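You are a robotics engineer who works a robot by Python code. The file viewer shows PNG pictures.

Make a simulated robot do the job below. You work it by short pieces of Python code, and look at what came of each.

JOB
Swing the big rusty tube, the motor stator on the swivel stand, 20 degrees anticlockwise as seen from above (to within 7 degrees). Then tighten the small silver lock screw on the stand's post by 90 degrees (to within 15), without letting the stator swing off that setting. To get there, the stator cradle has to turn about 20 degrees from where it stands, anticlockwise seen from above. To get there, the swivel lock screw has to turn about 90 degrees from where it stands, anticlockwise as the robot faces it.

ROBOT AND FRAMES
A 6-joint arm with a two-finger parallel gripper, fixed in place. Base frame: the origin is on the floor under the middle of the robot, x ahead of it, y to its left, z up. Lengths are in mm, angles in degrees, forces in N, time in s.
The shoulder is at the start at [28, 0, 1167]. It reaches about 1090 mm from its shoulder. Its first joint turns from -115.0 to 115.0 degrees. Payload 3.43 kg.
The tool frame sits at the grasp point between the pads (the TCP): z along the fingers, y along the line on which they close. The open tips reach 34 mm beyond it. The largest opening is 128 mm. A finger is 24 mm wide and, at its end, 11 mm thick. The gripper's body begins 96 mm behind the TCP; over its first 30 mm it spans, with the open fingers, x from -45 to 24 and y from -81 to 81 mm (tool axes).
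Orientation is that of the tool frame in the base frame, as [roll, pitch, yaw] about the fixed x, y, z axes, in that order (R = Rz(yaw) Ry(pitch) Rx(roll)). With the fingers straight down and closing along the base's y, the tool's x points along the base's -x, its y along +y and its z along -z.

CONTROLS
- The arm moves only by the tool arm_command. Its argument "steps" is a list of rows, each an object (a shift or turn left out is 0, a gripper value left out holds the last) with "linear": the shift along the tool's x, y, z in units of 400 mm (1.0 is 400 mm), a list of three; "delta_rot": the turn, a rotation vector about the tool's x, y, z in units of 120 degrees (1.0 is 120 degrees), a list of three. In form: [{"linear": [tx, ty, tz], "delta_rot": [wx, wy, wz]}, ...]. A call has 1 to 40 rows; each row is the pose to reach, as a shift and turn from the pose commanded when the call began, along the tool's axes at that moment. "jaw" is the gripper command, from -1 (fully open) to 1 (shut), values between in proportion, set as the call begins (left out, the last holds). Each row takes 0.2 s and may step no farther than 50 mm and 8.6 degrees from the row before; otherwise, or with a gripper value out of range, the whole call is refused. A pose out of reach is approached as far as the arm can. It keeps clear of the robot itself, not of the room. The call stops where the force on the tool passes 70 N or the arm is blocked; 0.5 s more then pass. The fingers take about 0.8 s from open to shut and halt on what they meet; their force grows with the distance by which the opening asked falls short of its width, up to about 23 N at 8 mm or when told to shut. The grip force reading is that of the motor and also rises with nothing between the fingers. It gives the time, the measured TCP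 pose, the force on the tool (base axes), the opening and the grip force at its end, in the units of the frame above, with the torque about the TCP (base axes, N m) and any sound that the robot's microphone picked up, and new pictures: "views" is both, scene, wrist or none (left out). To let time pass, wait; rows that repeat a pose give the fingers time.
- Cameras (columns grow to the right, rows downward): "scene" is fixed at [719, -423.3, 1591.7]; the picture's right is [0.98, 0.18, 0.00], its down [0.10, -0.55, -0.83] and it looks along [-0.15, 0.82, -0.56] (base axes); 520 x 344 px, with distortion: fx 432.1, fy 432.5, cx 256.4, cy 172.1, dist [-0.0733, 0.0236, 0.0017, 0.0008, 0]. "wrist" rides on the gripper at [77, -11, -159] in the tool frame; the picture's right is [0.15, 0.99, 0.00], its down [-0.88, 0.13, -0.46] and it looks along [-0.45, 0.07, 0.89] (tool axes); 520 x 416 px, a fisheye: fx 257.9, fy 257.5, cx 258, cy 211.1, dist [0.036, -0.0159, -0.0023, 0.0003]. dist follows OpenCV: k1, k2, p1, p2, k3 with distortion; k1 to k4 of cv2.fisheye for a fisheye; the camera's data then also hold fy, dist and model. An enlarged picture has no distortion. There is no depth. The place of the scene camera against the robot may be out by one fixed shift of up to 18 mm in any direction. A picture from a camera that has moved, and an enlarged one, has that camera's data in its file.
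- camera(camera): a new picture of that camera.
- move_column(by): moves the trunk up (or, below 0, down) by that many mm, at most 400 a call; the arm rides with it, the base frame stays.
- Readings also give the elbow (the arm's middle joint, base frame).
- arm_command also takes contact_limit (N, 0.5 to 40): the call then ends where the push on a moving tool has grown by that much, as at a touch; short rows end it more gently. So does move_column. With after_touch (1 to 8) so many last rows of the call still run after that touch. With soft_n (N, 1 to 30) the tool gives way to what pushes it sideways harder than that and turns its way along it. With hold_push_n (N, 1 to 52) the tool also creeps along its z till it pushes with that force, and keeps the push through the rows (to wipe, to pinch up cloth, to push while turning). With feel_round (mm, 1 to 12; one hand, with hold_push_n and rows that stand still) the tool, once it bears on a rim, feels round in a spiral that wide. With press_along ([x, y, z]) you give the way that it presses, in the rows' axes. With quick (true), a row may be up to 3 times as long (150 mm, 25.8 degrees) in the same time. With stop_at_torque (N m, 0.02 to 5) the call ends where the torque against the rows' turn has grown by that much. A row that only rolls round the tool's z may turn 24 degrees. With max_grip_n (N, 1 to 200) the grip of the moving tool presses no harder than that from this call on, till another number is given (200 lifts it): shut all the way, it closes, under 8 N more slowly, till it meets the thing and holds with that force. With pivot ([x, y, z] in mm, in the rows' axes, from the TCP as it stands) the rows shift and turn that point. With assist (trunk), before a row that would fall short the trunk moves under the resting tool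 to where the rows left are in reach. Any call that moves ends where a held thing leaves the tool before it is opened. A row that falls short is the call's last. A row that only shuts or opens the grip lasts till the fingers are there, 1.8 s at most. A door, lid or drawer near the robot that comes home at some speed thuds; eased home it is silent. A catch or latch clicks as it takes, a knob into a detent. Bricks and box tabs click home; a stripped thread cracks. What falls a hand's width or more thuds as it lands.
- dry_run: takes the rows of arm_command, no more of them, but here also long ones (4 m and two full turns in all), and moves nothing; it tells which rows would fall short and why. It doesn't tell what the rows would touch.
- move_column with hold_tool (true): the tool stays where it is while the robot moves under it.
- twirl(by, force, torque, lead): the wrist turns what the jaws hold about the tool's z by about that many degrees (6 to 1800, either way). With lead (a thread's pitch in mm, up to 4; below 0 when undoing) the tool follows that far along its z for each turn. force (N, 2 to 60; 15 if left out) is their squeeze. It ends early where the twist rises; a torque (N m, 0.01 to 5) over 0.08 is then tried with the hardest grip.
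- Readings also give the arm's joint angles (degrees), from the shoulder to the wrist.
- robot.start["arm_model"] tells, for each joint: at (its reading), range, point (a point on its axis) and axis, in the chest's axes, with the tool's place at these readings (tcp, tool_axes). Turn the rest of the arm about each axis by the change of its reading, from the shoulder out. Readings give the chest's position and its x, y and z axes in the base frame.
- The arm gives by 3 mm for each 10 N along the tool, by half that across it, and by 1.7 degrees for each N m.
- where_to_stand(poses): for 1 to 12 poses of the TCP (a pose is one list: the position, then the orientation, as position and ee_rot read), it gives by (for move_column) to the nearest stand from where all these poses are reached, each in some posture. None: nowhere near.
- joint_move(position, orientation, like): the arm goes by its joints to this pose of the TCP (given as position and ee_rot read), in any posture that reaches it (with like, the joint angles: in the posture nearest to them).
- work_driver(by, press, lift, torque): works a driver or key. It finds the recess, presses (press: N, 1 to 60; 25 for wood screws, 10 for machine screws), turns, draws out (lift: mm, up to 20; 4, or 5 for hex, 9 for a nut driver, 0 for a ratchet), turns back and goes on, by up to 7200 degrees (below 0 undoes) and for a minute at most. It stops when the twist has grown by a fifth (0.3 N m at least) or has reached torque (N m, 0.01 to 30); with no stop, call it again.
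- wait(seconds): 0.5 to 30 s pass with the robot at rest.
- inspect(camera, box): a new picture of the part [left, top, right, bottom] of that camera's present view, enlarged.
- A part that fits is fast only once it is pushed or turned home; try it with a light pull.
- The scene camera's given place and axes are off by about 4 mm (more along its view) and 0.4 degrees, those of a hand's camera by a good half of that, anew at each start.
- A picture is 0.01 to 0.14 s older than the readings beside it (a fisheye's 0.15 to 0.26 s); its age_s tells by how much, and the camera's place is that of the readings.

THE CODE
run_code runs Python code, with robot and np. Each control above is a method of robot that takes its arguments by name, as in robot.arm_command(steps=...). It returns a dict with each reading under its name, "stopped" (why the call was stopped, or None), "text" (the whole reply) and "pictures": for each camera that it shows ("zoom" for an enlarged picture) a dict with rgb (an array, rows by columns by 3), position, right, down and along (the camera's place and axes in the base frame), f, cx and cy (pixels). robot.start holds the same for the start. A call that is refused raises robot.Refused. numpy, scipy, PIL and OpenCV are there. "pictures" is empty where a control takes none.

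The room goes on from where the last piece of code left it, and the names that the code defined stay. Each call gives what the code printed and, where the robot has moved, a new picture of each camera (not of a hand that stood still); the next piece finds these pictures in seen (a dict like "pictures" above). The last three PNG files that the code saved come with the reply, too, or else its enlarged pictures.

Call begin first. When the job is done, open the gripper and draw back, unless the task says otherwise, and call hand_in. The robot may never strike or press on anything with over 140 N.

Request:
begin()

```text
The code runs in /workdir/runs/start0.
clock: 0.0
position: [121.8, 642.8, 999.1]
ee_rot: [179.9, 0.0, -179.9]
wrist_force: [-0.2, 0.2, 0.0]
torque: [-0.01, 0.01, 0.0]
gripper_width: 128.0
finger_force: 0.0
joint angles: [-81.7, 38.1, 0.0, 89.3, 0.0, 52.7, 81.7]
elbow: [69.4, 288.5, 1472.0]
trunk travel left (down, up): [-682.0, 108.0]
chest position: [27.8, 0.2, 1167.1]
chest axes: [[1.0, 0.0004, 0.0], [-0.0004, 1.0, -0.0002], [0.0, 0.0002, 1.0]]
at 0 s; pictures: scene, wrist
```

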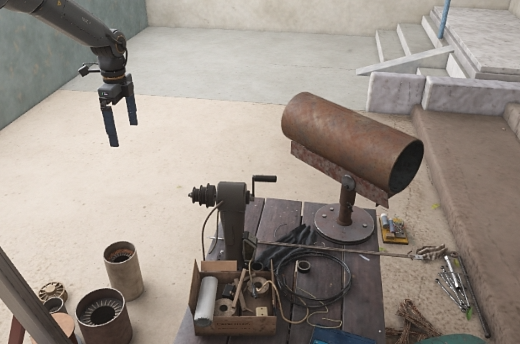

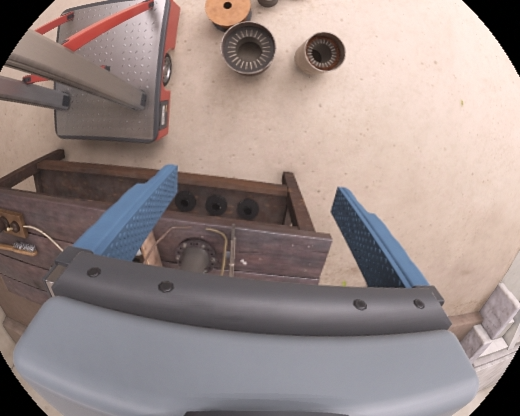

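```python
print(robot.start.keys())
for k,v in robot.start.items():
    if k not in('pictures','text'): print(k,v)
for k,v in robot.start['pictures'].items():
    print(k,{a:b for a,b in v.items() if a!='rgb'})
r=robot.inspect(camera='scene',box=[260,80,440,260])
r=robot.inspect(camera='scene',box=[305,165,385,245])
print(r['text'])
print({a:b for a,b in r['pictures']['zoom'].items() if a!='rgb'})
```

```text
dict_keys(['stopped', 'text', 'clock', 'position', 'ee_rot', 'wrist_force', 'torque', 'gripper_width', 'finger_force', 'joint angles', 'elbow', 'trunk travel left (down, up)', 'chest position', 'chest axes', 'pictures', 'arm_model'])
stopped None
clock 0.0
position [121.8, 642.8, 999.1]
ee_rot [179.9, 0.0, -179.9]
wrist_force [-0.2, 0.2, 0.0]
torque [-0.01, 0.01, 0.0]
gripper_width 128.0
finger_force 0.0
joint angles [-81.7, 38.1, 0.0, 89.3, 0.0, 52.7, 81.7]
elbow [69.4, 288.5, 1472.0]
trunk travel left (down, up) [-682.0, 108.0]
chest position [27.8, 0.2, 1167.1]
chest axes [[1.0, 0.0004, 0.0], [-0.0004, 1.0, -0.0002], [0.0, 0.0002, 1.0]]
arm_model {'at': [-81.73, 38.06, 0.0, 89.25, 0.0, 52.68, 81.69], 'range': [[-112.0, 112.0], [-18.0, 155.0], [0.0, 0.0], [2.0, 147.0], [-164.0, 164.0], [-115.0, 115.0], [-172.0, 172.0]], 'point': [[0.0, -0.2, -99.9], [0.0, -0.2, 0.1], [11.2, 76.7, 99.3], [41.9, 288.0, 305.5], [60.9, 418.4, 256.7], [93.6, 643.2, 83.6], [93.6, 643.2, 13.6]], 'axis': [[0.0, 0.0002, -1.0], [-0.9896, 0.1438, 0.0], [0.0, 0.0, 0.0], [-0.9896, 0.1438, 0.0], [0.1144, 0.7872, -0.6061], [-0.9896, 0.1438, 0.0], [0.0, 0.0002, -1.0]], 'slides': [False, False, False, False, False, False, False], 'tcp': [93.6, 643.3, -167.4], 'tool_axes': [[-1.0, -0.0007, 0.0], [-0.0007, 1.0, 0.0002], [0.0, 0.0002, -1.0]]}
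scene {'position': array([ 719. , -423.3, 1591.7]), 'right': array([0.9844, 0.1757, 0.    ]), 'down': array([ 0.0981, -0.5496, -0.8296]), 'along': array([-0.1458,  0.8167, -0.5583]), 'f': 432.1, 'cx': 256.4, 'cy': 172.1, 'fy': 432.5, 'dist': array([-0.0733,  0.0236,  0.0017,  0.0008,  0.    ]), 'model': 'radial', 'age_s': 0.026}
wrist {'position': array([  44.2,  632.2, 1159.2]), 'right': array([-1.463e-01,  9.893e-01, -8.000e-04]), 'down': array([0.8806, 0.1306, 0.4556]), 'along': array([ 0.4508,  0.0659, -0.8902]), 'f': 257.9, 'cx': 258.0, 'cy': 211.1, 'fy': 257.5, 'dist': array([ 0.036 , -0.0159, -0.0023,  0.0003]), 'model': 'fisheye', 'age_s': 0.182}
4.31 times; it has an f, cx and cy of its own
{'position': array([ 719. , -423.3, 1591.7]), 'right': array([0.9844, 0.1757, 0.    ]), 'down': array([ 0.0981, -0.5496, -0.8296]), 'along': array([-0.1458,  0.8167, -0.5583]), 'f': 1861.0, 'cx': -123.7, 'cy': 30.8, 'age_s': 0.026}
at 0 s; pictures: 002_zoom.png, 003_zoom.png
```

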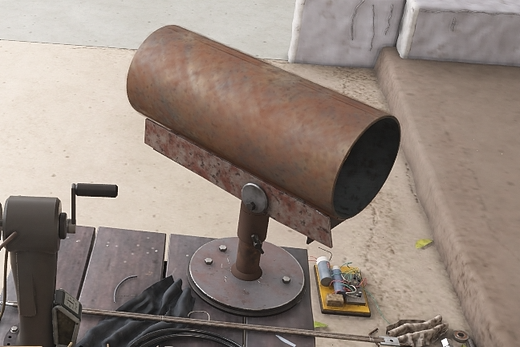

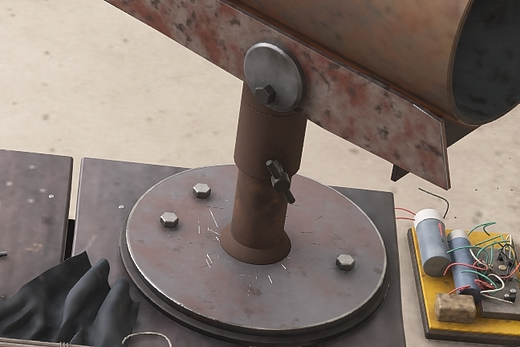

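```python
r=robot.inspect(camera='scene',box=[325,185,370,230])
r=robot.inspect(camera='scene',box=[170,160,430,344])
r=robot.inspect(camera='scene',box=[270,80,430,210])
```

```text
at 0 s; pictures: 004_zoom.png, 005_zoom.png, 006_zoom.png
```

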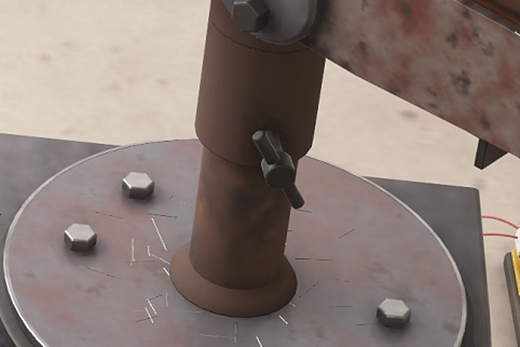

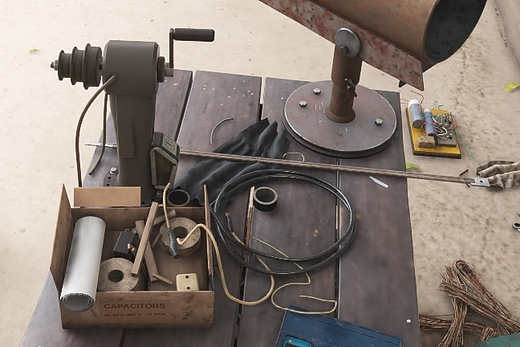

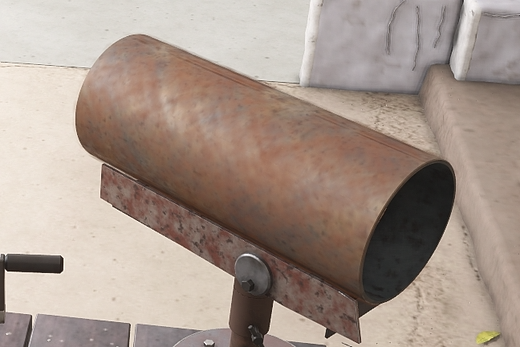

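```python
import cv2
from scipy.spatial.transform import Rotation as Rot
from PIL import Image
def ray(p,u,v):
    f=p['f']; fy=p.get('fy',f)
    K=np.array([[f,0,p['cx']],[0,fy,p['cy']],[0,0,1.]])
    pt=np.array([[[u,v]]],float)
    if p.get('model')=='fisheye':
        x,y=cv2.fisheye.undistortPoints(pt,K,np.array(p['dist'],float))[0,0]
    elif p.get('dist') is not None:
        x,y=cv2.undistortPoints(pt,K,np.array(p['dist'],float))[0,0]
    else:
        x,y=(u-p['cx'])/f,(v-p['cy'])/fy
    d=np.array(p['along'])+x*np.array(p['right'])+y*np.array(p['down'])
    return np.array(p['position'],float),d/np.linalg.norm(d)
def proj(p,X):
    X=np.atleast_2d(np.array(X,float))-np.array(p['position'])
    C=np.stack([X@np.array(p['right']),X@np.array(p['down']),X@np.array(p['along'])],1)
    f=p['f']; fy=p.get('fy',f)
    K=np.array([[f,0,p['cx']],[0,fy,p['cy']],[0,0,1.]])
    if p.get('model')=='fisheye':
        r=np.hypot(C[:,0],C[:,1]); th=np.arctan2(r,C[:,2]); k=p['dist']
        td=th*(1+k[0]*th**2+k[1]*th**4+k[2]*th**6+k[3]*th**8)
        return np.stack([f*td*C[:,0]/r+p['cx'],fy*td*C[:,1]/r+p['cy']],1)
    d=np.array(p['dist'],float) if p.get('dist') is not None else np.zeros(5)
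    return cv2.projectPoints(C.reshape(-1,1,3),np.zeros(3),np.zeros(3),K,d)[0].reshape(-1,2)
def tri(*rs):
    A=np.zeros((3,3));b=np.zeros(3)
    for o,d in rs:
        M=np.eye(3)-np.outer(d,d);A+=M;b+=M@o
    X=np.linalg.solve(A,b)
    return X.round(1),[round(float(np.linalg.norm(np.cross(X-o,d))),1) for o,d in rs]
def onz(p,u,v,z):
    o,d=ray(p,u,v); return (o+d*(z-o[2])/d[2]).round(1)
S0=robot.start['pictures']['scene'];W0=robot.start['pictures']['wrist']
Z1=robot.inspect(camera='scene',box=[170,160,300,290])['pictures']['zoom']
Z2=robot.inspect(camera='wrist',box=[130,160,350,320])['pictures']['zoom']
```

```text
at 0 s; pictures: 007_zoom.png, 008_zoom.png
```

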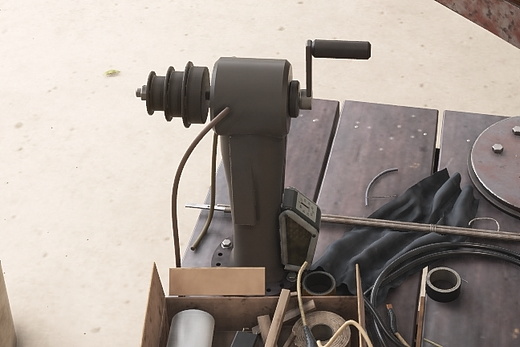

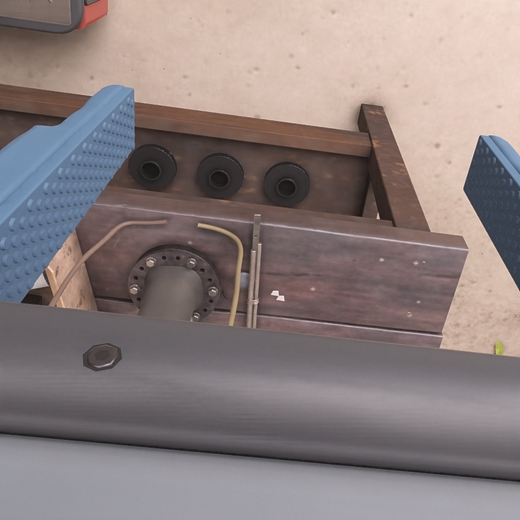

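```python
print(tri(ray(Z1,186,206),ray(Z2,257,215)))
print(tri(ray(Z1,194,247),ray(Z2,199,225)))
X,_=tri(ray(Z1,186,206),ray(Z2,257,215))
z=X[2]
print('base',onz(S0,344,222,z+15))
print('corner',onz(S0,376,210,z), onz(Z2,466,250,z))
print('winder base',onz(Z2,175,287,z))
print(robot.start['text'])
```

```text
(array([368.5, 615.7, 600.1]), [5.2, 5.2])
(array([395.9, 548.4, 597. ]), [3.7, 3.7])
base [817.1 754.2 615.1]
corner [933.7 860.4 600.1] [385.1 880.4 600.1]
winder base [495.4 525.4 600.1]
clock: 0.0
position: [121.8, 642.8, 999.1]
ee_rot: [179.9, 0.0, -179.9]
wrist_force: [-0.2, 0.2, 0.0]
torque: [-0.01, 0.01, 0.0]
gripper_width: 128.0
finger_force: 0.0
joint angles: [-81.7, 38.1, 0.0, 89.3, 0.0, 52.7, 81.7]
elbow: [69.4, 288.5, 1472.0]
trunk travel left (down, up): [-682.0, 108.0]
chest position: [27.8, 0.2, 1167.1]
chest axes: [[1.0, 0.0004, 0.0], [-0.0004, 1.0, -0.0002], [0.0, 0.0002, 1.0]]
at 0 s; pictures: none, as the robot has not moved
```

```python
def Rm(e): return Rot.from_euler('xyz',e,degrees=True).as_matrix()
def eul(R): return Rot.from_matrix(R).as_euler('xyz',degrees=True)
last=robot.start
def state():
    return np.array(last['position'],float),Rm(last['ee_rot'])
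def frame(z,xhint):
    z=np.array(z,float);z/=np.linalg.norm(z)
    x=np.array(xhint,float);x-=z*(x@z);x/=np.linalg.norm(x)
    return np.stack([x,np.cross(z,x),z],1)
def rows_to(P,R,step=30,astep=6,P0=None,R0=None):
    if P0 is None: P0,R0=state()
    if R is None: R=R0
    d=R0.T@(np.array(P,float)-P0); rv=Rot.from_matrix(R0.T@R).as_rotvec(degrees=True)
    n=max(1,int(np.ceil(max(np.linalg.norm(d)/step,np.linalg.norm(rv)/astep))))
    return [{'linear':list(d*i/n/400),'delta_rot':list(rv*i/n/120)} for i in range(1,n+1)]
def show(r):
    print({k:r.get(k) for k in ['stopped','position','ee_rot','wrist_force','torque','gripper_width','finger_force','joint angles','elbow','chest position']})
def cmd(rows,**k):
    global last
    r=robot.arm_command(steps=rows,**k); last=r; print(r['text']); return r
def go(P,R=None,step=30,astep=6,**k):
    return cmd(rows_to(P,R,step,astep),**k)
P=np.array([280,640,1090.]);R=frame(np.array([817,754,850])-P,[0,0,-1])
print(eul(R))
print(robot.dry_run(steps=rows_to(P,R))['text'])
```

```text
[-180.           66.38579286 -168.01458588]
would fall short: row 1, 2, 3, 4, 5, 6, 7, 8, 9, 10, 11, 12 (row 1: the arm would meet the robot's body; short by 12.0 mm and 4.0 degrees; the last pose is in reach with the trunk moved by 50.0 mm; with assist the robot looks for a place from which the rows are in reach)
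at 0 s; pictures: scene, wrist
```

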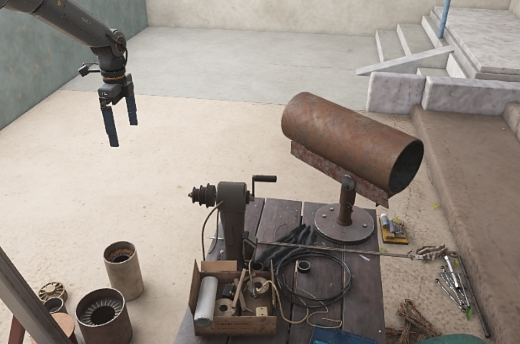

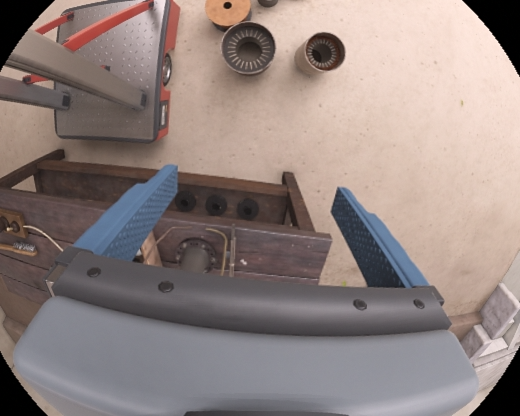

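```python
AM=robot.start['arm_model']
def fk(q,chest=None,pts=False):
    if chest is None: chest=np.array(last['chest position'])
    T=np.eye(4);P=[]
    for i in range(7):
        a=np.array(AM['axis'][i]);p=np.array(AM['point'][i])
        P.append(T[:3,:3]@p+T[:3,3]+chest)
        if np.linalg.norm(a)<.5: continue
        R=Rot.from_rotvec(a/np.linalg.norm(a)*np.radians(q[i]-AM['at'][i])).as_matrix()
        M=np.eye(4);M[:3,:3]=R;M[:3,3]=p-R@p
        T=T@M
    pos=T[:3,:3]@np.array(AM['tcp'])+T[:3,3]+chest
    R=T[:3,:3]@np.array(AM['tool_axes']).T
    return (pos,R,np.array(P)) if pts else (pos,R)
from scipy.optimize import least_squares
idx=[0,1,3,4,5,6]
lo=np.array([AM['range'][i][0] for i in idx]);hi=np.array([AM['range'][i][1] for i in idx])
def ik(P,R,q0,chest=None):
    def f(x):
        q=np.zeros(7);q[idx]=x
        p,r=fk(q,chest)
        return np.r_[p-P,5*Rot.from_matrix(r.T@R).as_rotvec(degrees=True)]
    s=least_squares(f,np.clip(np.array(q0,float)[idx],lo+.1,hi-.1),bounds=(lo,hi))
    q=np.zeros(7);q[idx]=s.x
    return q.round(1),round(float(np.linalg.norm(s.fun)),1)
print(fk(last['joint angles'],pts=True))
P0,R0=state()
for P in ([280,640,1090.],[350,600,1150.],[400,560,1180.],[330,640,1120]):
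    P=np.array(P,float);R=frame(np.array([817,754,850])-P,[0,0,-1])
    print(P,ik(P,R,last['joint angles']))
    print(robot.dry_run(steps=rows_to(P,R))['text'])
print(robot.dry_run(steps=rows_to([250,600,1100],R0))['text'])
```

```text
(array([121.64777393, 642.83962079, 998.93331953]), array([[-1.00000021e+00, -2.07614207e-06, -2.77072665e-04],
       [-1.60494324e-06,  9.99998820e-01, -1.69976272e-03],
       [ 2.77215856e-04, -1.69976263e-03, -9.99998537e-01]]), array([[ 2.78000000e+01,  0.00000000e+00,  1.06720000e+03],
       [ 2.78000105e+01, -2.74155659e-09,  1.16720000e+03],
       [ 3.90502761e+01,  7.69626361e+01,  1.26634572e+03],
       [ 6.98816978e+01,  2.88388929e+02,  1.47239660e+03],
       [ 8.89388811e+01,  4.18702949e+02,  1.42338967e+03],
       [ 1.21717282e+02,  6.43216461e+02,  1.24993305e+03],
       [ 1.21697880e+02,  6.43083478e+02,  1.17993318e+03]]))
[ 280.  640. 1090.] (array([-87.4,  36.8,   0. , 101.8, -84.1,  63. , 134.2]), 0.0)
would fall short: row 1, 2, 3, 4, 5, 6, 7, 8, 9, 10, 11, 12 (row 1: the arm would meet the robot's body; short by 12.0 mm and 4.0 degrees; the last pose is in reach with the trunk moved by 50.0 mm; with assist the robot looks for a place from which the rows are in reach)
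[ 350.  600. 1150.] (array([-77.4,  24. ,   0. , 108.5, -83.1,  47.6, 121. ]), 0.0)
would fall short: row 1, 2, 3, 4, 5, 6, 7, 8, 9, 10, 11 (row 1: the arm would meet the robot's body; short by 18.0 mm and 4.0 degrees; another posture of the arm reaches the last pose; with assist the robot looks for a place from which the rows are in reach)
[ 400.  560. 1180.] (array([-68.4,  16.3,   0. , 112.7, -81.7,  34.4, 108.9]), 0.0)
would fall short: row 1, 2, 3, 4, 5, 6, 7, 8, 9, 10, 11, 12 (row 1: the arm would meet the robot's body; short by 19.0 mm and 3.0 degrees; another posture of the arm reaches the last pose; with assist the robot looks for a place from which the rows are in reach)
[ 330.  640. 1120.] (array([-81.6,  32.9,   0. , 100.5, -81.4,  55.8, 125.2]), 0.0)
would fall short: row 1, 2, 3, 4, 5, 6, 7, 8, 9, 10, 11 (row 1: the arm would meet the robot's body; short by 15.0 mm and 4.0 degrees; the last pose is in reach with the trunk moved by 50.0 mm; with assist the robot looks for a place from which the rows are in reach)
every row is in reach
at 0 s; pictures: scene, wrist
```

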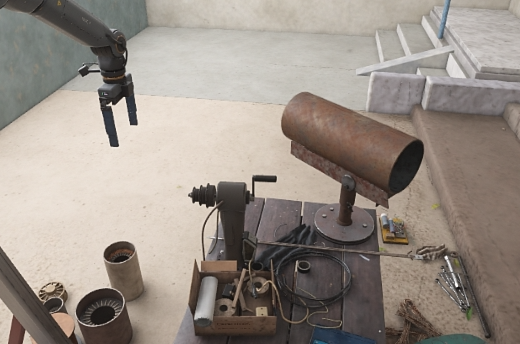

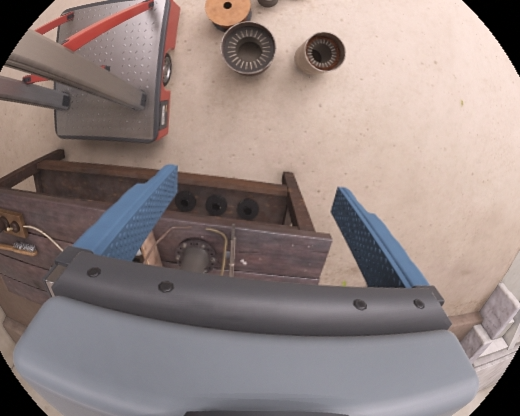

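```python
r=go([330,560,1120],R0)
P=np.array([380,600,1120.]);R=frame(np.array([817,754,830])-P,[0,0,-1])
print(ik(P,R,last['joint angles']))
print(robot.dry_run(steps=rows_to(P,R))['text'])
```

```text
clock: 2.3
position: [329.0, 562.3, 1120.2]
ee_rot: [179.9, -0.1, -179.9]
wrist_force: [-0.6, -0.3, 0.1]
torque: [0.0, -0.01, -0.01]
gripper_width: 128.0
finger_force: 0.1
joint angles: [-61.7, 29.1, 0.0, 86.2, 0.1, 64.7, 61.6]
elbow: [143.2, 212.4, 1513.6]
joints allow a turn about the tool's z of: [110.0, -230.0]
trunk travel left (down, up): [-682.0, 108.0]
chest position: [27.7, 0.2, 1167.1]
chest axes: [[1.0, 0.0, 0.0001], [0.0, 1.0, -0.0002], [-0.0001, 0.0002, 1.0]]
(array([-74. ,  26.9,   0. , 108.5, -88.1,  43.7, 124.1]), 0.0)
every row is in reach
at 2 s; pictures: scene, wrist
```

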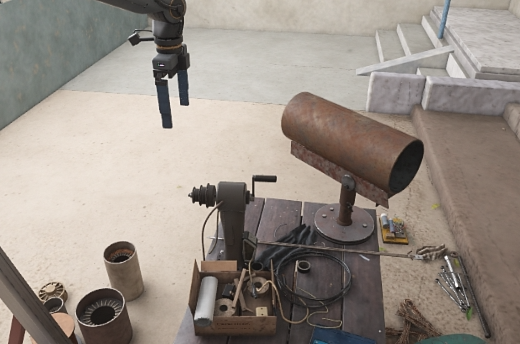

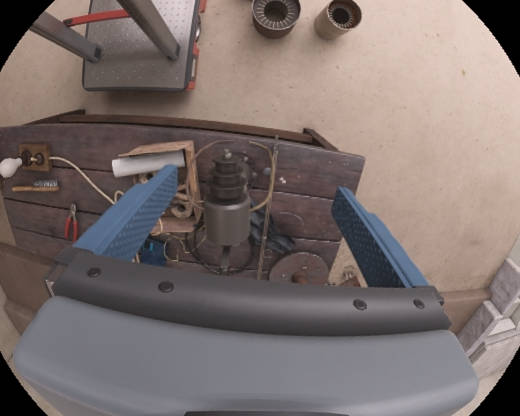

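```python
W1=seen['wrist']
r=go(P,R,views='wrist')
W2=r['pictures']['wrist']
c=proj(W2,[817,754,800])[0];print(c)
ZA=robot.inspect(camera='wrist',box=[int(c[0]-100),max(0,int(c[1]-90)),int(c[0]+100),int(c[1]+110)])['pictures']['zoom']
```

```text
clock: 4.9
position: [380.8, 598.7, 1118.9]
ee_rot: [-179.5, 57.9, -160.2]
wrist_force: [0.0, -0.3, -0.4]
torque: [0.0, 0.01, -0.01]
gripper_width: 128.0
finger_force: 0.0
joint angles: [-74.0, 26.8, 0.0, 108.6, -88.0, 43.9, 123.8]
elbow: [91.8, 218.5, 1523.5]
joints allow a turn about the tool's z of: [40.0, -290.0]
trunk travel left (down, up): [-682.0, 108.0]
chest position: [27.8, 0.3, 1167.1]
chest axes: [[1.0, 0.0, 0.0], [0.0, 1.0, -0.0003], [0.0, 0.0003, 1.0]]
[260.3236514  108.28605056]
at 5 s; pictures: scene, wrist, 021_zoom.png
```

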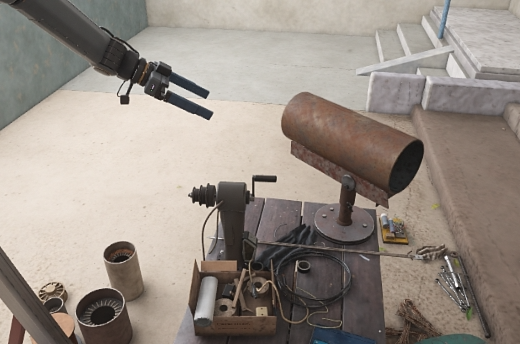

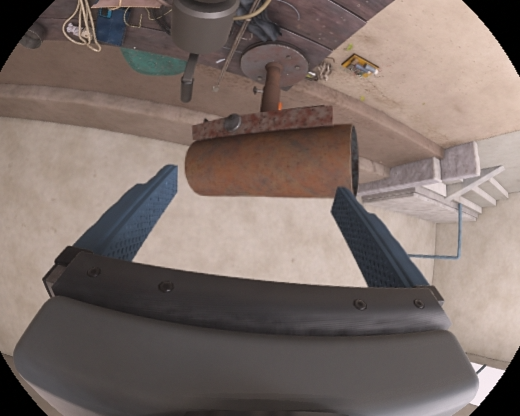

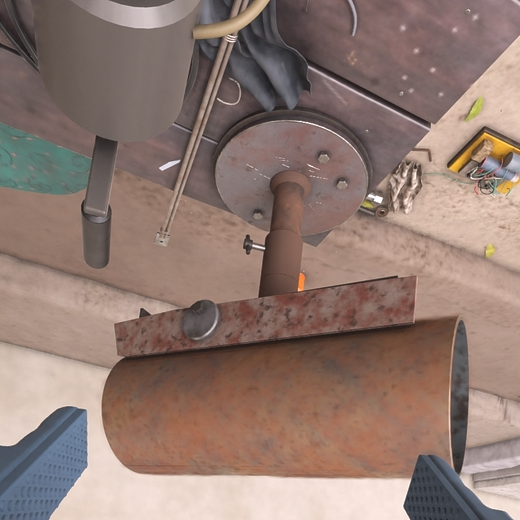

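```python
ZB=robot.inspect(camera='wrist',box=[240,55,310,125])['pictures']['zoom']
ZC=robot.inspect(camera='wrist',box=[185,90,255,160])['pictures']['zoom']
SB=robot.inspect(camera='scene',box=[315,165,395,225])['pictures']['zoom']
```

```text
at 5 s; pictures: 023_zoom.png, 024_zoom.png, 025_zoom.png
```

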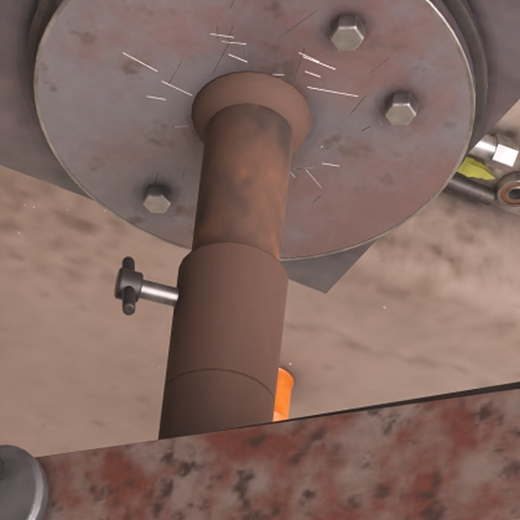

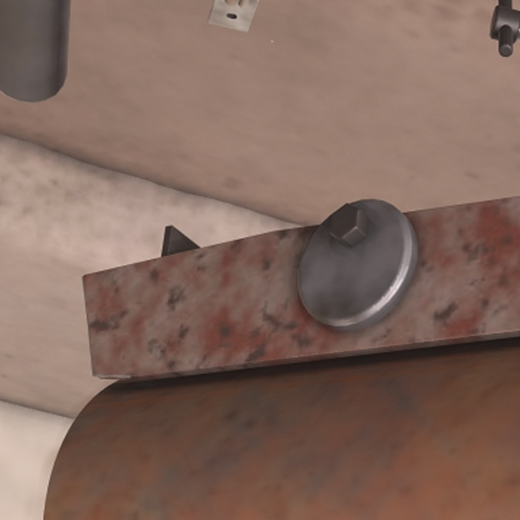

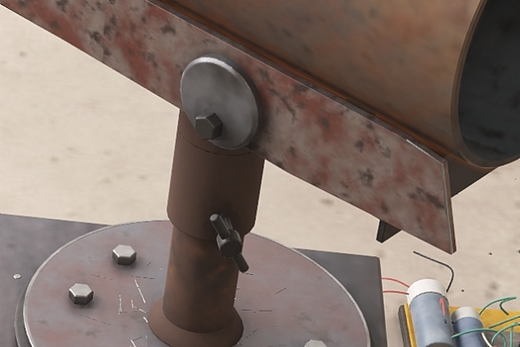

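```python
for n,a,b in [('bolt1',(81,290),(348,33)),('bolt2',(125,251),(401,108)),('hub',(231,245),(122,285)),('Ttop',(215,218),(129,309)),('Tbot',(243,268),(129,262)),('crb',(455,252),(83,276)),('crt',(446,160),(93,375)),('hex',(207,127),(343,223)),('fin',(379,241),(168,226))]:
    print(n,tri(ray(SB,*a),ray(ZB if n in('bolt1','bolt2','hub','Ttop','Tbot') else ZC,*b)))
SD=robot.inspect(camera='scene',box=[270,110,350,170])['pictures']['zoom']
ZD=robot.inspect(camera='wrist',box=[295,90,365,160])['pictures']['zoom']
SE=robot.inspect(camera='scene',box=[305,195,385,250])['pictures']['zoom']
```

```text
bolt1 (array([754. , 785.9, 628.1]), [16.0, 16.0])
bolt2 (array([778.7, 829.3, 628.2]), [16.1, 16.1])
hub (array([832.1, 725.3, 723.9]), [17.1, 17.1])
Ttop (array([821. , 726.5, 740.8]), [17.0, 17.0])
Tbot (array([841.5, 730. , 705.3]), [17.7, 17.7])
crb (array([924.6, 586.2, 842.3]), [17.1, 17.1])
crt (array([912.4, 596.1, 888.5]), [16.0, 16.0])
hex (array([803.8, 666.3, 843.2]), [15.3, 15.3])
fin (array([892.8, 613.5, 823.5]), [17.3, 17.3])
at 5 s; pictures: 026_zoom.png, 027_zoom.png, 028_zoom.png
```

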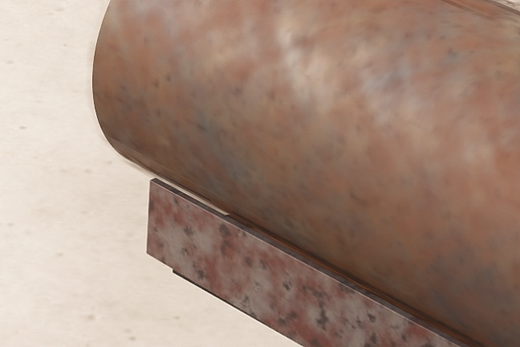

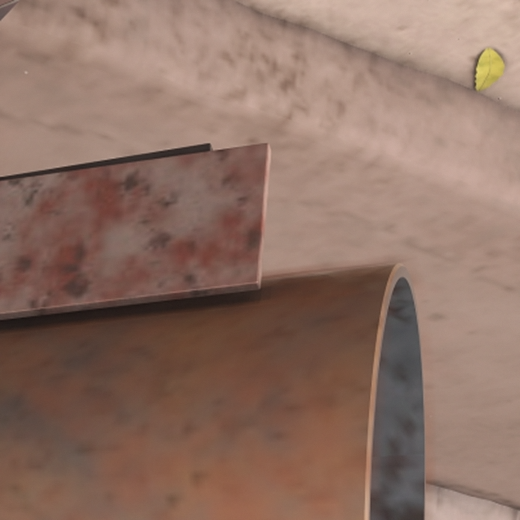

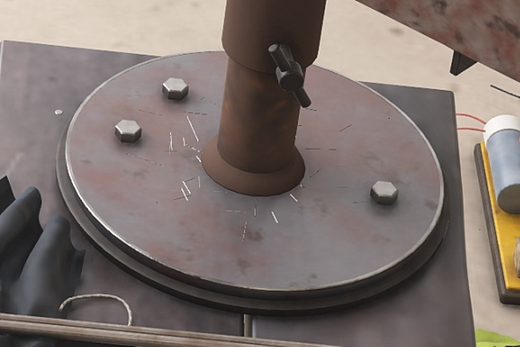

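```python
print({a:b for a,b in ZB.items() if a!='rgb'})
P=np.array([650,380,1100.]);R=frame(np.array([825,760,800])-P,[0,0,-1])
print(ik(P,R,last['joint angles']))
print(robot.dry_run(steps=rows_to(P,R))['text'])
```

```text
{'position': array([ 218.1,  529.8, 1137.8]), 'right': array([-0.4014,  0.9068, -0.1285]), 'down': array([0.0321, 0.1542, 0.9875]), 'along': array([ 0.9154,  0.3923, -0.0911]), 'f': 1496.4, 'cx': 146.2, 'cy': 1038.3, 'age_s': 0.199}
(array([-19.9,  29.6,   0. , 105. , -91.4, -35.3,  61.1]), 0.0)
would fall short: row 7, 8, 9, 10, 11, 12 (row 7: joint 4 at its end (1 is at the shoulder); short by 29.0 mm and 4.0 degrees; another posture of the arm reaches the last pose; with assist the robot looks for a place from which the rows are in reach)
at 5 s; pictures: scene, wrist
```

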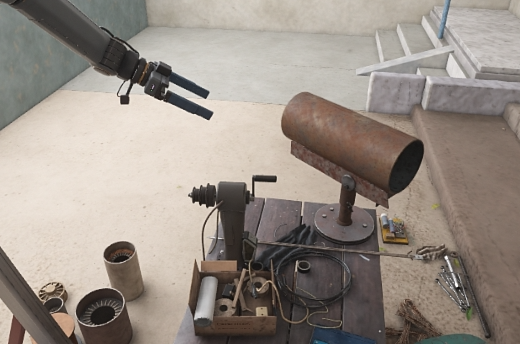

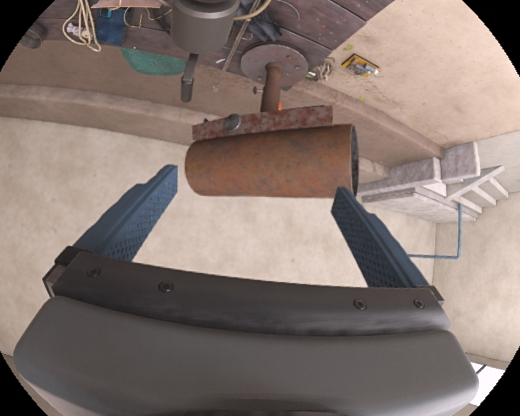

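```python
def jpath(q1,n=8):
    q0=np.array(last['joint angles'])
    for t in np.linspace(0,1,n+1):
        p,R_,pts=fk(q0+(np.array(q1)-q0)*t,pts=True)
        print('tip',(p+34*R_[:,2]).round(),'cam',(p+R_@np.array([77,-11,-159])).round(),'wrist',pts[5].round(),'elbow',pts[3].round())
def jm(P,R,q):
    global last
    r=robot.joint_move(position=list(map(float,P)),orientation=list(map(float,eul(R))),like=list(map(float,q)));last=r;print(r['text']);return r
q,e=ik(P,R,last['joint angles']);jpath(q)
r=jm(P,R,q)
W3=robot.camera(camera='wrist')['pictures']['wrist']
def zoomat(X,h,cam='wrist',p=None):
    if p is None: p=robot.camera(camera=cam)['pictures'][cam]
    c=proj(p,X)[0];H,W=p['rgb'].shape[:2]
    l=int(np.clip(c[0]-h,0,W-2*h));t=int(np.clip(c[1]-h,0,H-2*h))
    return robot.inspect(camera=cam,box=[l,t,l+2*h,t+2*h])['pictures']['zoom']
Z3a=zoomat([825,760,700],45,p=W3)
Z3b=zoomat([825,740,860],110,p=W3)
```

```text
tip [ 408.  608. 1102.] cam [ 218.  530. 1139.] wrist [ 180.  529. 1253.] elbow [  90.  217. 1524.]
tip [ 452.  599. 1082.] cam [ 273.  507. 1136.] wrist [ 242.  510. 1253.] elbow [ 116.  210. 1522.]
tip [ 492.  584. 1066.] cam [ 326.  479. 1134.] wrist [ 302.  483. 1252.] elbow [ 141.  201. 1521.]
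tip [ 530.  565. 1055.] cam [ 378.  445. 1132.] wrist [ 358.  450. 1251.] elbow [ 165.  187. 1519.]
tip [ 563.  542. 1049.] cam [ 428.  407. 1131.] wrist [ 411.  410. 1250.] elbow [ 188.  172. 1518.]
tip [ 594.  514. 1049.] cam [ 474.  365. 1130.] wrist [ 458.  364. 1249.] elbow [ 209.  153. 1517.]
tip [ 620.  482. 1054.] cam [ 516.  318. 1129.] wrist [ 500.  312. 1248.] elbow [ 227.  132. 1515.]
tip [ 643.  446. 1065.] cam [ 554.  269. 1129.] wrist [ 536.  255. 1247.] elbow [ 243.  108. 1514.]
tip [ 662.  405. 1080.] cam [ 587.  217. 1130.] wrist [ 565.  194. 1246.] elbow [ 256.   83. 1512.]
clock: 8.0
position: [650.8, 380.8, 1100.2]
ee_rot: [-180.0, 54.3, -114.9]
wrist_force: [0.0, -0.3, 0.5]
torque: [0.01, 0.0, 0.0]
gripper_width: 128.0
finger_force: 0.1
joint angles: [-20.1, 29.5, 0.0, 105.1, -91.1, -35.0, 61.1]
elbow: [256.1, 84.9, 1513.9]
trunk travel left (down, up): [-682.0, 108.0]
chest position: [27.9, 0.1, 1167.1]
chest axes: [[1.0, 0.0, 0.0], [0.0, 1.0, -0.0001], [0.0, 0.0001, 1.0]]
at 8 s; pictures: scene, wrist, 033_zoom.png, 034_zoom.png
```

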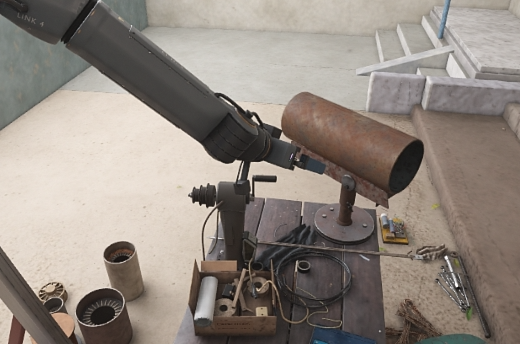

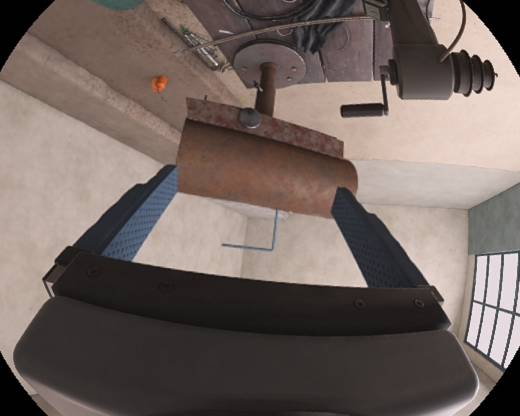

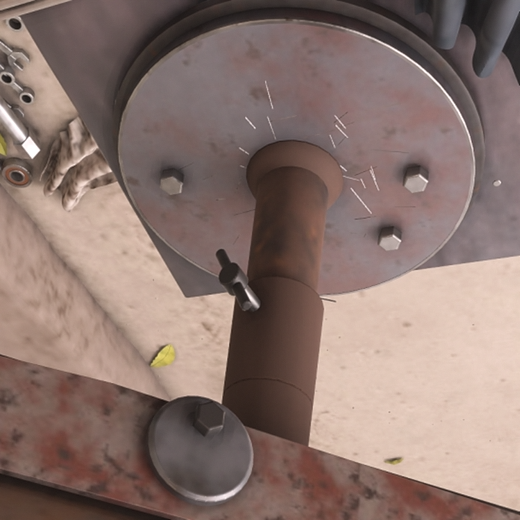

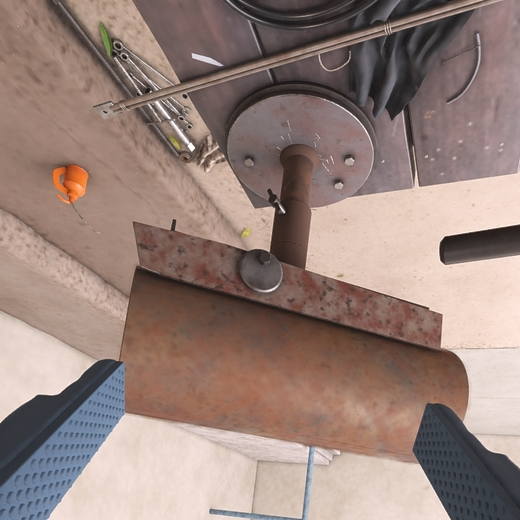

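```python
pts={'bolt1':[(ZB,348,35),(Z3a,416,181),(SE,128,127)],
'bolt2':[(ZB,401,110),(Z3a,390,240),(SE,175,85)],
'bolt3':[(ZB,156,201),(Z3a,172,183),(SE,384,189)],
'Tbot':[(ZB,129,262),(Z3a,222,255),(SB,243,268)],
'Ttop':[(ZB,129,309),(Z3a,246,304),(SB,215,218)],
'hub':[(ZB,128,285),(Z3a,233,279),(SB,230,243)],
'crb':[(ZC,83,276),(Z3b,133,222),(SB,455,252)],
'crt':[(ZC,93,375),(Z3b,137,266),(SB,446,160)],
'clb':[(ZD,268,144),(Z3b,442,314),(SD,147,253)],
'clt':[(ZD,258,286),(Z3b,441,347),(SD,151,180)],
'hex':[(ZC,343,223),(Z3a,211,416),(SB,207,127)],
'corner':[(ZB,327,292),(Z3a,185,297),(SE,454,91)]}
T={}
for n,l in pts.items():
    X,e=tri(*[ray(*a) for a in l[:2]]);T[n]=X
    o,d=ray(*l[2]); off=(X-o)-d*((X-o)@d)
    print(n,X,e,'scene off',off.round(1))
```

```text
bolt1 [753.1 787.8 633.8] [11.8, 11.8] scene off [ 5.2 12.6 15.6]
bolt2 [777.8 831.4 633.6] [12.0, 12.0] scene off [ 5.1 12.6 16.3]
bolt3 [893.6 759.9 636.7] [14.0, 14.0] scene off [ 5.9 14.  17.9]
Tbot [841.6 733.7 709.7] [12.2, 12.2] scene off [ 5.7 13.6 18. ]
Ttop [821.9 730.3 744.2] [12.1, 12.1] scene off [ 5.9 12.5 17.2]
hub [832.1 731.7 726.9] [12.1, 12.1] scene off [ 5.7 12.8 17.3]
crb [926.7 590.5 844.6] [12.5, 12.5] scene off [ 6.2 11.9 17.2]
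crt [920.5 601.3 888.7] [11.5, 11.5] scene off [10.8  9.5 16.3]
clb [616.3 841.6 837.6] [7.3, 7.3] scene off [ 3.2  9.3 14.8]
clt [614.6 842.1 885.5] [8.8, 8.8] scene off [ 1.6  8.2 14. ]
hex [804.3 670.1 846.1] [10.9, 10.9] scene off [ 4.2 10.9 16. ]
corner [941.1 886.5 613.5] [14.5, 14.5] scene off [ 6.1 14.3 19.9]
at 8 s; pictures: none, as the robot has not moved
```

```python
p,R_=state()
for y in(-64,64):
    for x in (-12,12):
        print(x,y,proj(W3,p+R_@np.array([x,y,34]))[0].round(1))
print('rail',tri(ray(W2,459,256),ray(W3,275,249)))
for n in('bolt1','bolt2','bolt3'):
    for (z,u,v),w in zip(pts[n][:2],(W2,W3)):
        o,d=ray(z,u,v);print(n,proj(w,o+d*700)[0].round(1),end=' ')
    print(tri(ray(*pts[n][0]),ray(*pts[n][2])),tri(ray(*pts[n][1]),ray(*pts[n][2])))
print({a:b for a,b in Z3a.items() if a!='rgb'})
print({a:b for a,b in W3.items() if a!='rgb'})
Image.fromarray(W2['rgb'][30:130,220:320]).resize((800,800),Image.BICUBIC).save('a.png')
Image.fromarray(W3['rgb'][30:130,220:320]).resize((800,800),Image.BICUBIC).save('b.png')
Image.fromarray(W3['rgb'][140:240,150:370]).resize((1100,500),Image.BICUBIC).save('c.png')
```

```text
-12 -64 [179.3 191.4]
12 -64 [180.1 164.3]
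-12 64 [327.8 211.6]
12 64 [335.1 186.2]
rail (array([1842.6, 4537.9, 1098.1]), [37.9, 37.9])
bolt1 [288.8  58.1] bolt1 [293.9  69.4] (array([754. , 785.9, 628.7]), [16.2, 16.2]) (array([749.1, 785.4, 615.6]), [4.5, 4.5])
bolt2 [297.4  67.7] bolt2 [289.1  79.2] (array([778.4, 829. , 629. ]), [16.5, 16.5]) (array([773.5, 825.4, 618.1]), [4.8, 4.8])
bolt3 [259.5  78.7] bolt3 [244.5  69. ] (array([894.1, 757. , 632.4]), [18.7, 18.7]) (array([889.3, 753.2, 618.8]), [4.8, 4.8])
{'position': array([ 586.2,  216.9, 1130.5]), 'right': array([-0.933,  0.339, -0.121]), 'down': array([-0.0597,  0.1858,  0.9808]), 'along': array([ 0.3549,  0.9223, -0.1532]), 'f': 1149.8, 'cx': 238.4, 'cy': 883.4, 'age_s': 0.173}
{'position': array([ 586.2,  216.9, 1130.5]), 'right': array([-0.933,  0.339, -0.121]), 'down': array([-0.0597,  0.1858,  0.9808]), 'along': array([ 0.3549,  0.9223, -0.1532]), 'f': 257.9, 'cx': 258.0, 'cy': 211.1, 'fy': 257.5, 'dist': array([ 0.036 , -0.0159, -0.0023,  0.0003]), 'model': 'fisheye', 'age_s': 0.173}
at 8 s; pictures: a.png, b.png, c.png
```

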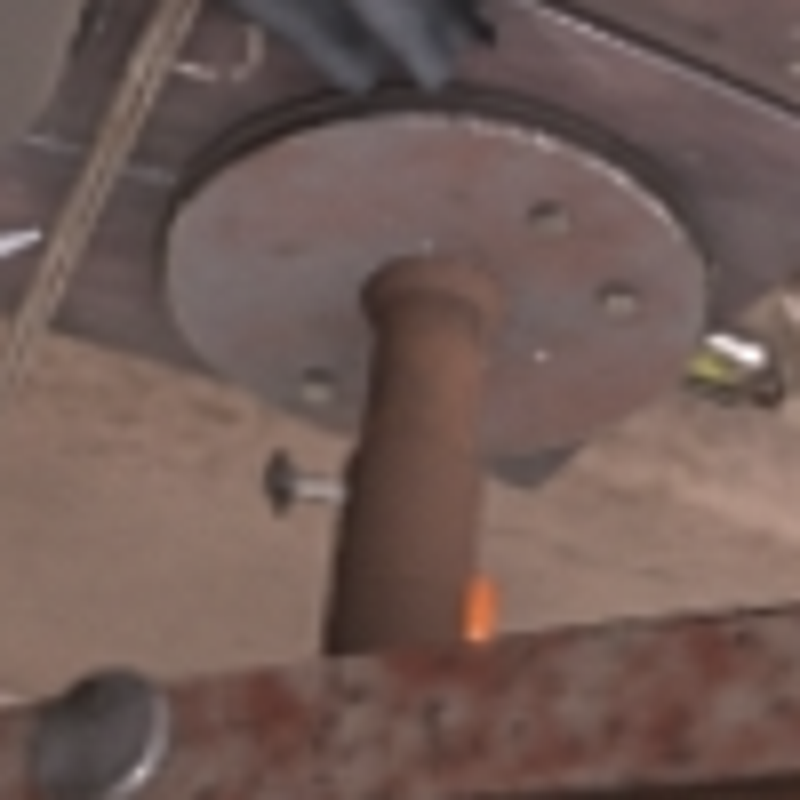

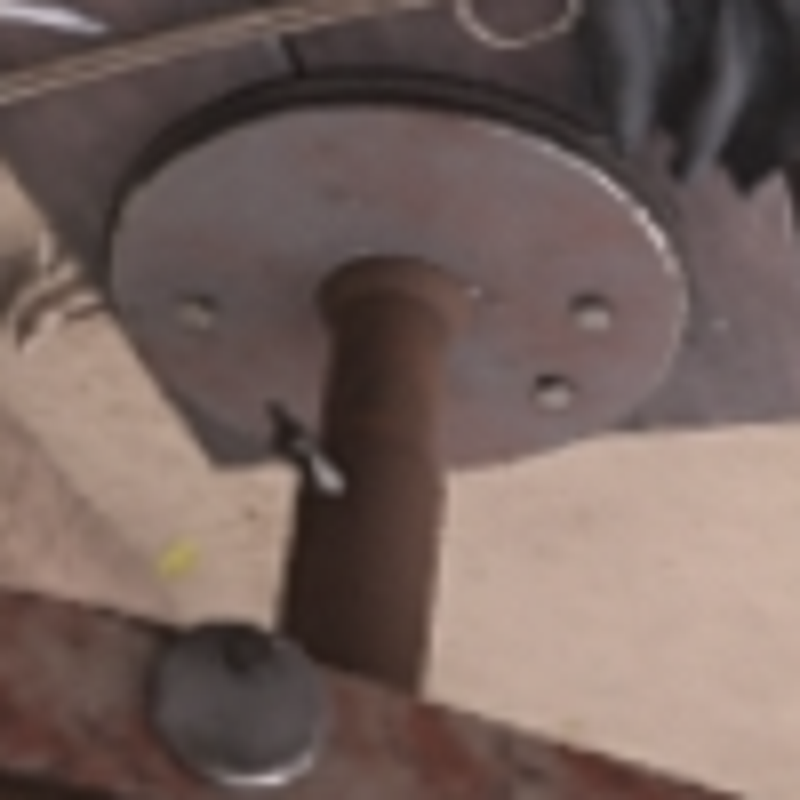

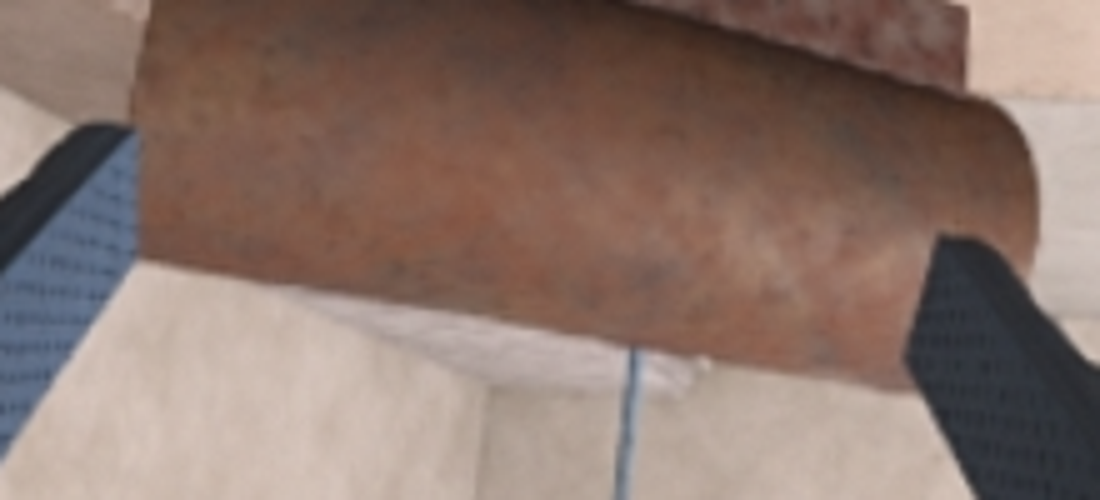

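```python
Z3c=robot.inspect(camera='wrist',box=[330,0,510,150])['pictures']['zoom']
P=np.array([660,400,1080.]);R=frame(np.array([760,620,600])-P,[0,0,-1])
q,e=ik(P,R,last['joint angles']);print(q,e);jpath(q,4)
print(robot.dry_run(steps=rows_to(P,R))['text'])
```

```text
[ -26.9   35.3    0.    85.9 -154.3  -40.3  124.3] 0.0
tip [ 661.  406. 1081.] cam [ 586.  218. 1131.] wrist [ 564.  196. 1247.] elbow [ 256.   83. 1513.]
tip [ 650.  423. 1072.] cam [ 591.  235. 1141.] wrist [ 580.  220. 1260.] elbow [ 261.   93. 1506.]
tip [ 645.  428. 1061.] cam [ 597.  248. 1154.] wrist [ 593.  246. 1274.] elbow [ 266.  103. 1500.]
tip [ 650.  424. 1053.] cam [ 604.  258. 1169.] wrist [ 605.  271. 1289.] elbow [ 270.  114. 1493.]
tip [ 666.  414. 1049.] cam [ 612.  267. 1187.] wrist [ 614.  297. 1304.] elbow [ 274.  125. 1486.]
every row is in reach
at 8 s; pictures: scene, wrist, 036_zoom.png
```

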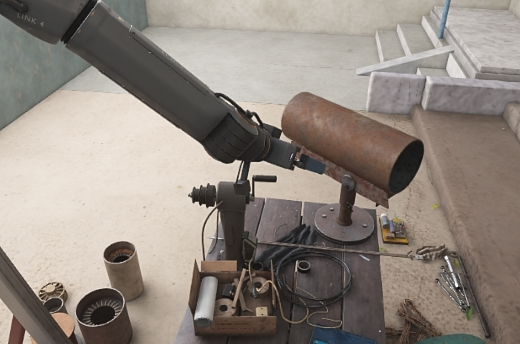

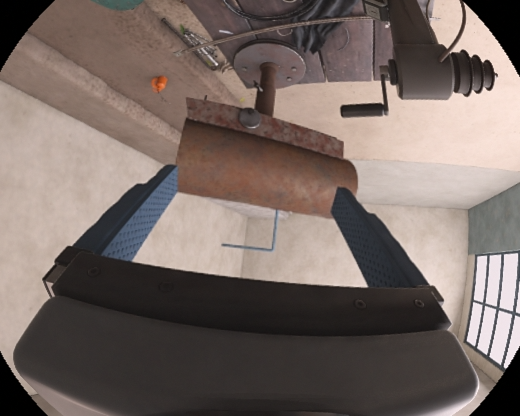

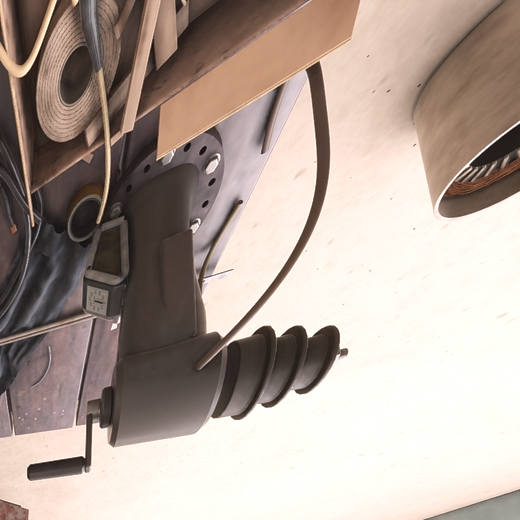

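```python
r=go(P,R,views='wrist');W4=r['pictures']['wrist']
Z4a=zoomat([825,760,700],45,p=W4)
Z4b=zoomat([825,740,860],120,p=W4)
Z4c=zoomat([560,480,750],130,p=W4)
```

```text
clock: 9.4
position: [659.4, 399.6, 1080.6]
ee_rot: [-179.8, 26.8, -114.1]
wrist_force: [0.2, 0.0, -0.4]
torque: [0.0, 0.01, -0.01]
gripper_width: 128.0
finger_force: 0.1
joint angles: [-26.9, 35.1, 0.0, 86.1, -154.3, -40.2, 124.0]
elbow: [274.4, 122.3, 1486.6]
joints allow a turn about the tool's z of: [50.0, -290.0]
trunk travel left (down, up): [-682.0, 108.0]
chest position: [27.7, 0.1, 1167.1]
chest axes: [[1.0, 0.0, 0.0001], [0.0, 1.0, -0.0001], [-0.0001, 0.0001, 1.0]]
at 9 s; pictures: scene, wrist, 040_zoom.png, 041_zoom.png, 042_zoom.png
```

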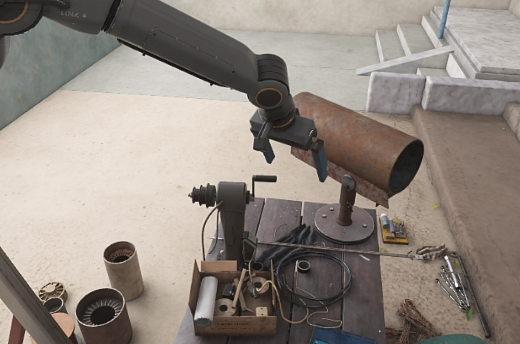

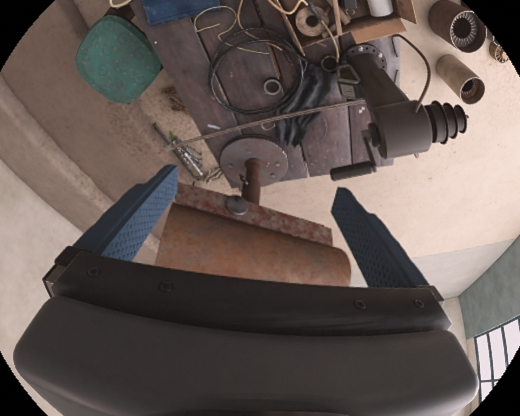

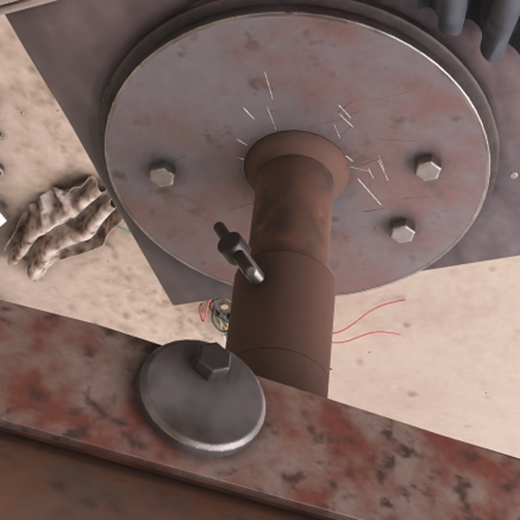

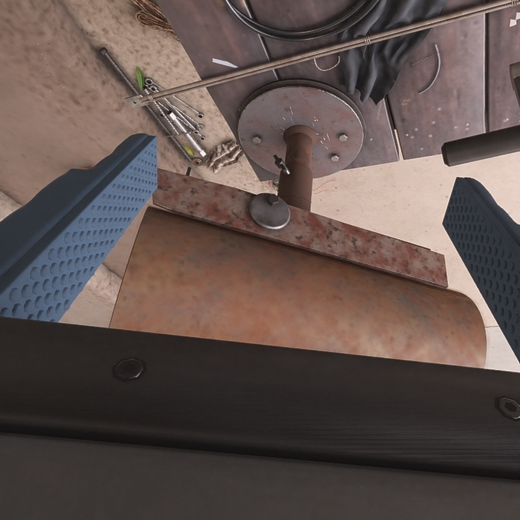

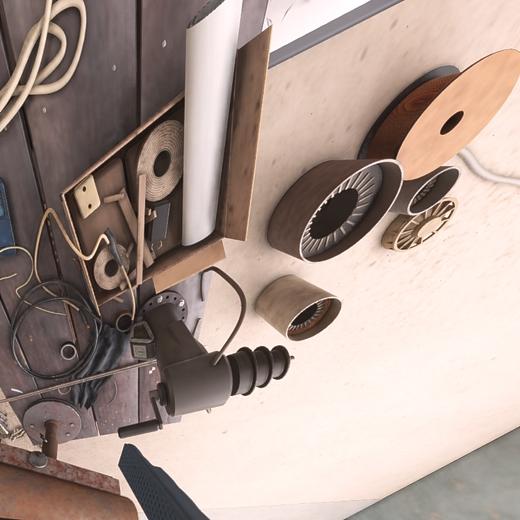

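```python
add={'bolt1':(Z4a,429,171),'bolt2':(Z4a,403,233),'bolt3':(Z4a,161,177),'Tbot':(Z4a,220,227),'Ttop':(Z4a,245,273),'hub':(Z4a,232,248),'hex':(Z4a,214,359),'corner':(Z4a,172,304),'clb':(Z4b,444,254),'clt':(Z4b,446,285)}
for n,a in add.items():
    l=pts[n]
    print(n,'2-4',tri(ray(*l[0]),ray(*a)),'3-4',tri(ray(*l[1]),ray(*a)),'s-4',tri(ray(*l[2]),ray(*a)))
Z4d=robot.inspect(camera='wrist',box=[320,90,480,200])['pictures']['zoom']
Z4e=robot.inspect(camera='wrist',box=[270,0,430,110])['pictures']['zoom']
```

```text
bolt1 2-4 (array([748.6, 783.1, 639.4]), [12.2, 12.2]) 3-4 (array([745.1, 772.8, 633.1]), [0.7, 0.7]) s-4 (array([750.3, 801.1, 599.6]), [2.6, 2.6])
bolt2 2-4 (array([773.2, 826.2, 638.7]), [12.7, 12.7]) 3-4 (array([768.3, 811.2, 636.3]), [0.5, 0.5]) s-4 (array([775.3, 842.2, 601.8]), [2.9, 2.9])
bolt3 2-4 (array([888.7, 755.6, 642. ]), [14.2, 14.2]) 3-4 (array([885. , 746.7, 631.4]), [0.1, 0.1]) s-4 (array([891.4, 759.6, 611.5]), [3.8, 3.8])
Tbot 2-4 (array([837.1, 729.5, 713.7]), [13.0, 13.0]) 3-4 (array([830.7, 714.9, 710.9]), [0.1, 0.1]) s-4 (array([839.3, 735.1, 684.5]), [4.1, 4.1])
Ttop 2-4 (array([820. , 727.6, 747.2]), [11.8, 11.8]) 3-4 (array([818.6, 725.3, 733.6]), [0.5, 0.5]) s-4 (array([819. , 727.5, 725.2]), [5.0, 5.0])
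hub 2-4 (array([828.4, 727.9, 730.4]), [12.7, 12.7]) 3-4 (array([823.1, 715.8, 725.4]), [0.1, 0.1]) s-4 (array([829.4, 731.2, 704.5]), [4.0, 4.0])
hex 2-4 (array([800.8, 667.3, 849.1]), [10.7, 10.7]) 3-4 (array([800.3, 664.7, 837.4]), [0.2, 0.2]) s-4 (array([802.3, 670.5, 827. ]), [4.3, 4.3])
corner 2-4 (array([934.2, 879.4, 618.9]), [16.1, 16.1]) 3-4 (array([921. , 851.3, 624.3]), [0.2, 0.2]) s-4 (array([938.3, 885.3, 587.3]), [3.4, 3.4])
clb 2-4 (array([613.9, 837.6, 838.8]), [8.8, 8.8]) 3-4 (array([612.5, 814.9, 842.9]), [0.4, 0.4]) s-4 (array([611.5, 861.5, 809.2]), [3.8, 3.8])
clt 2-4 (array([615.9, 841.2, 885.4]), [9.1, 9.1]) 3-4 (array([613.3, 835.3, 878.7]), [1.2, 1.2]) s-4 (array([615.1, 801.6, 893.4]), [3.0, 3.0])
at 9 s; pictures: 044_zoom.png, 045_zoom.png
```

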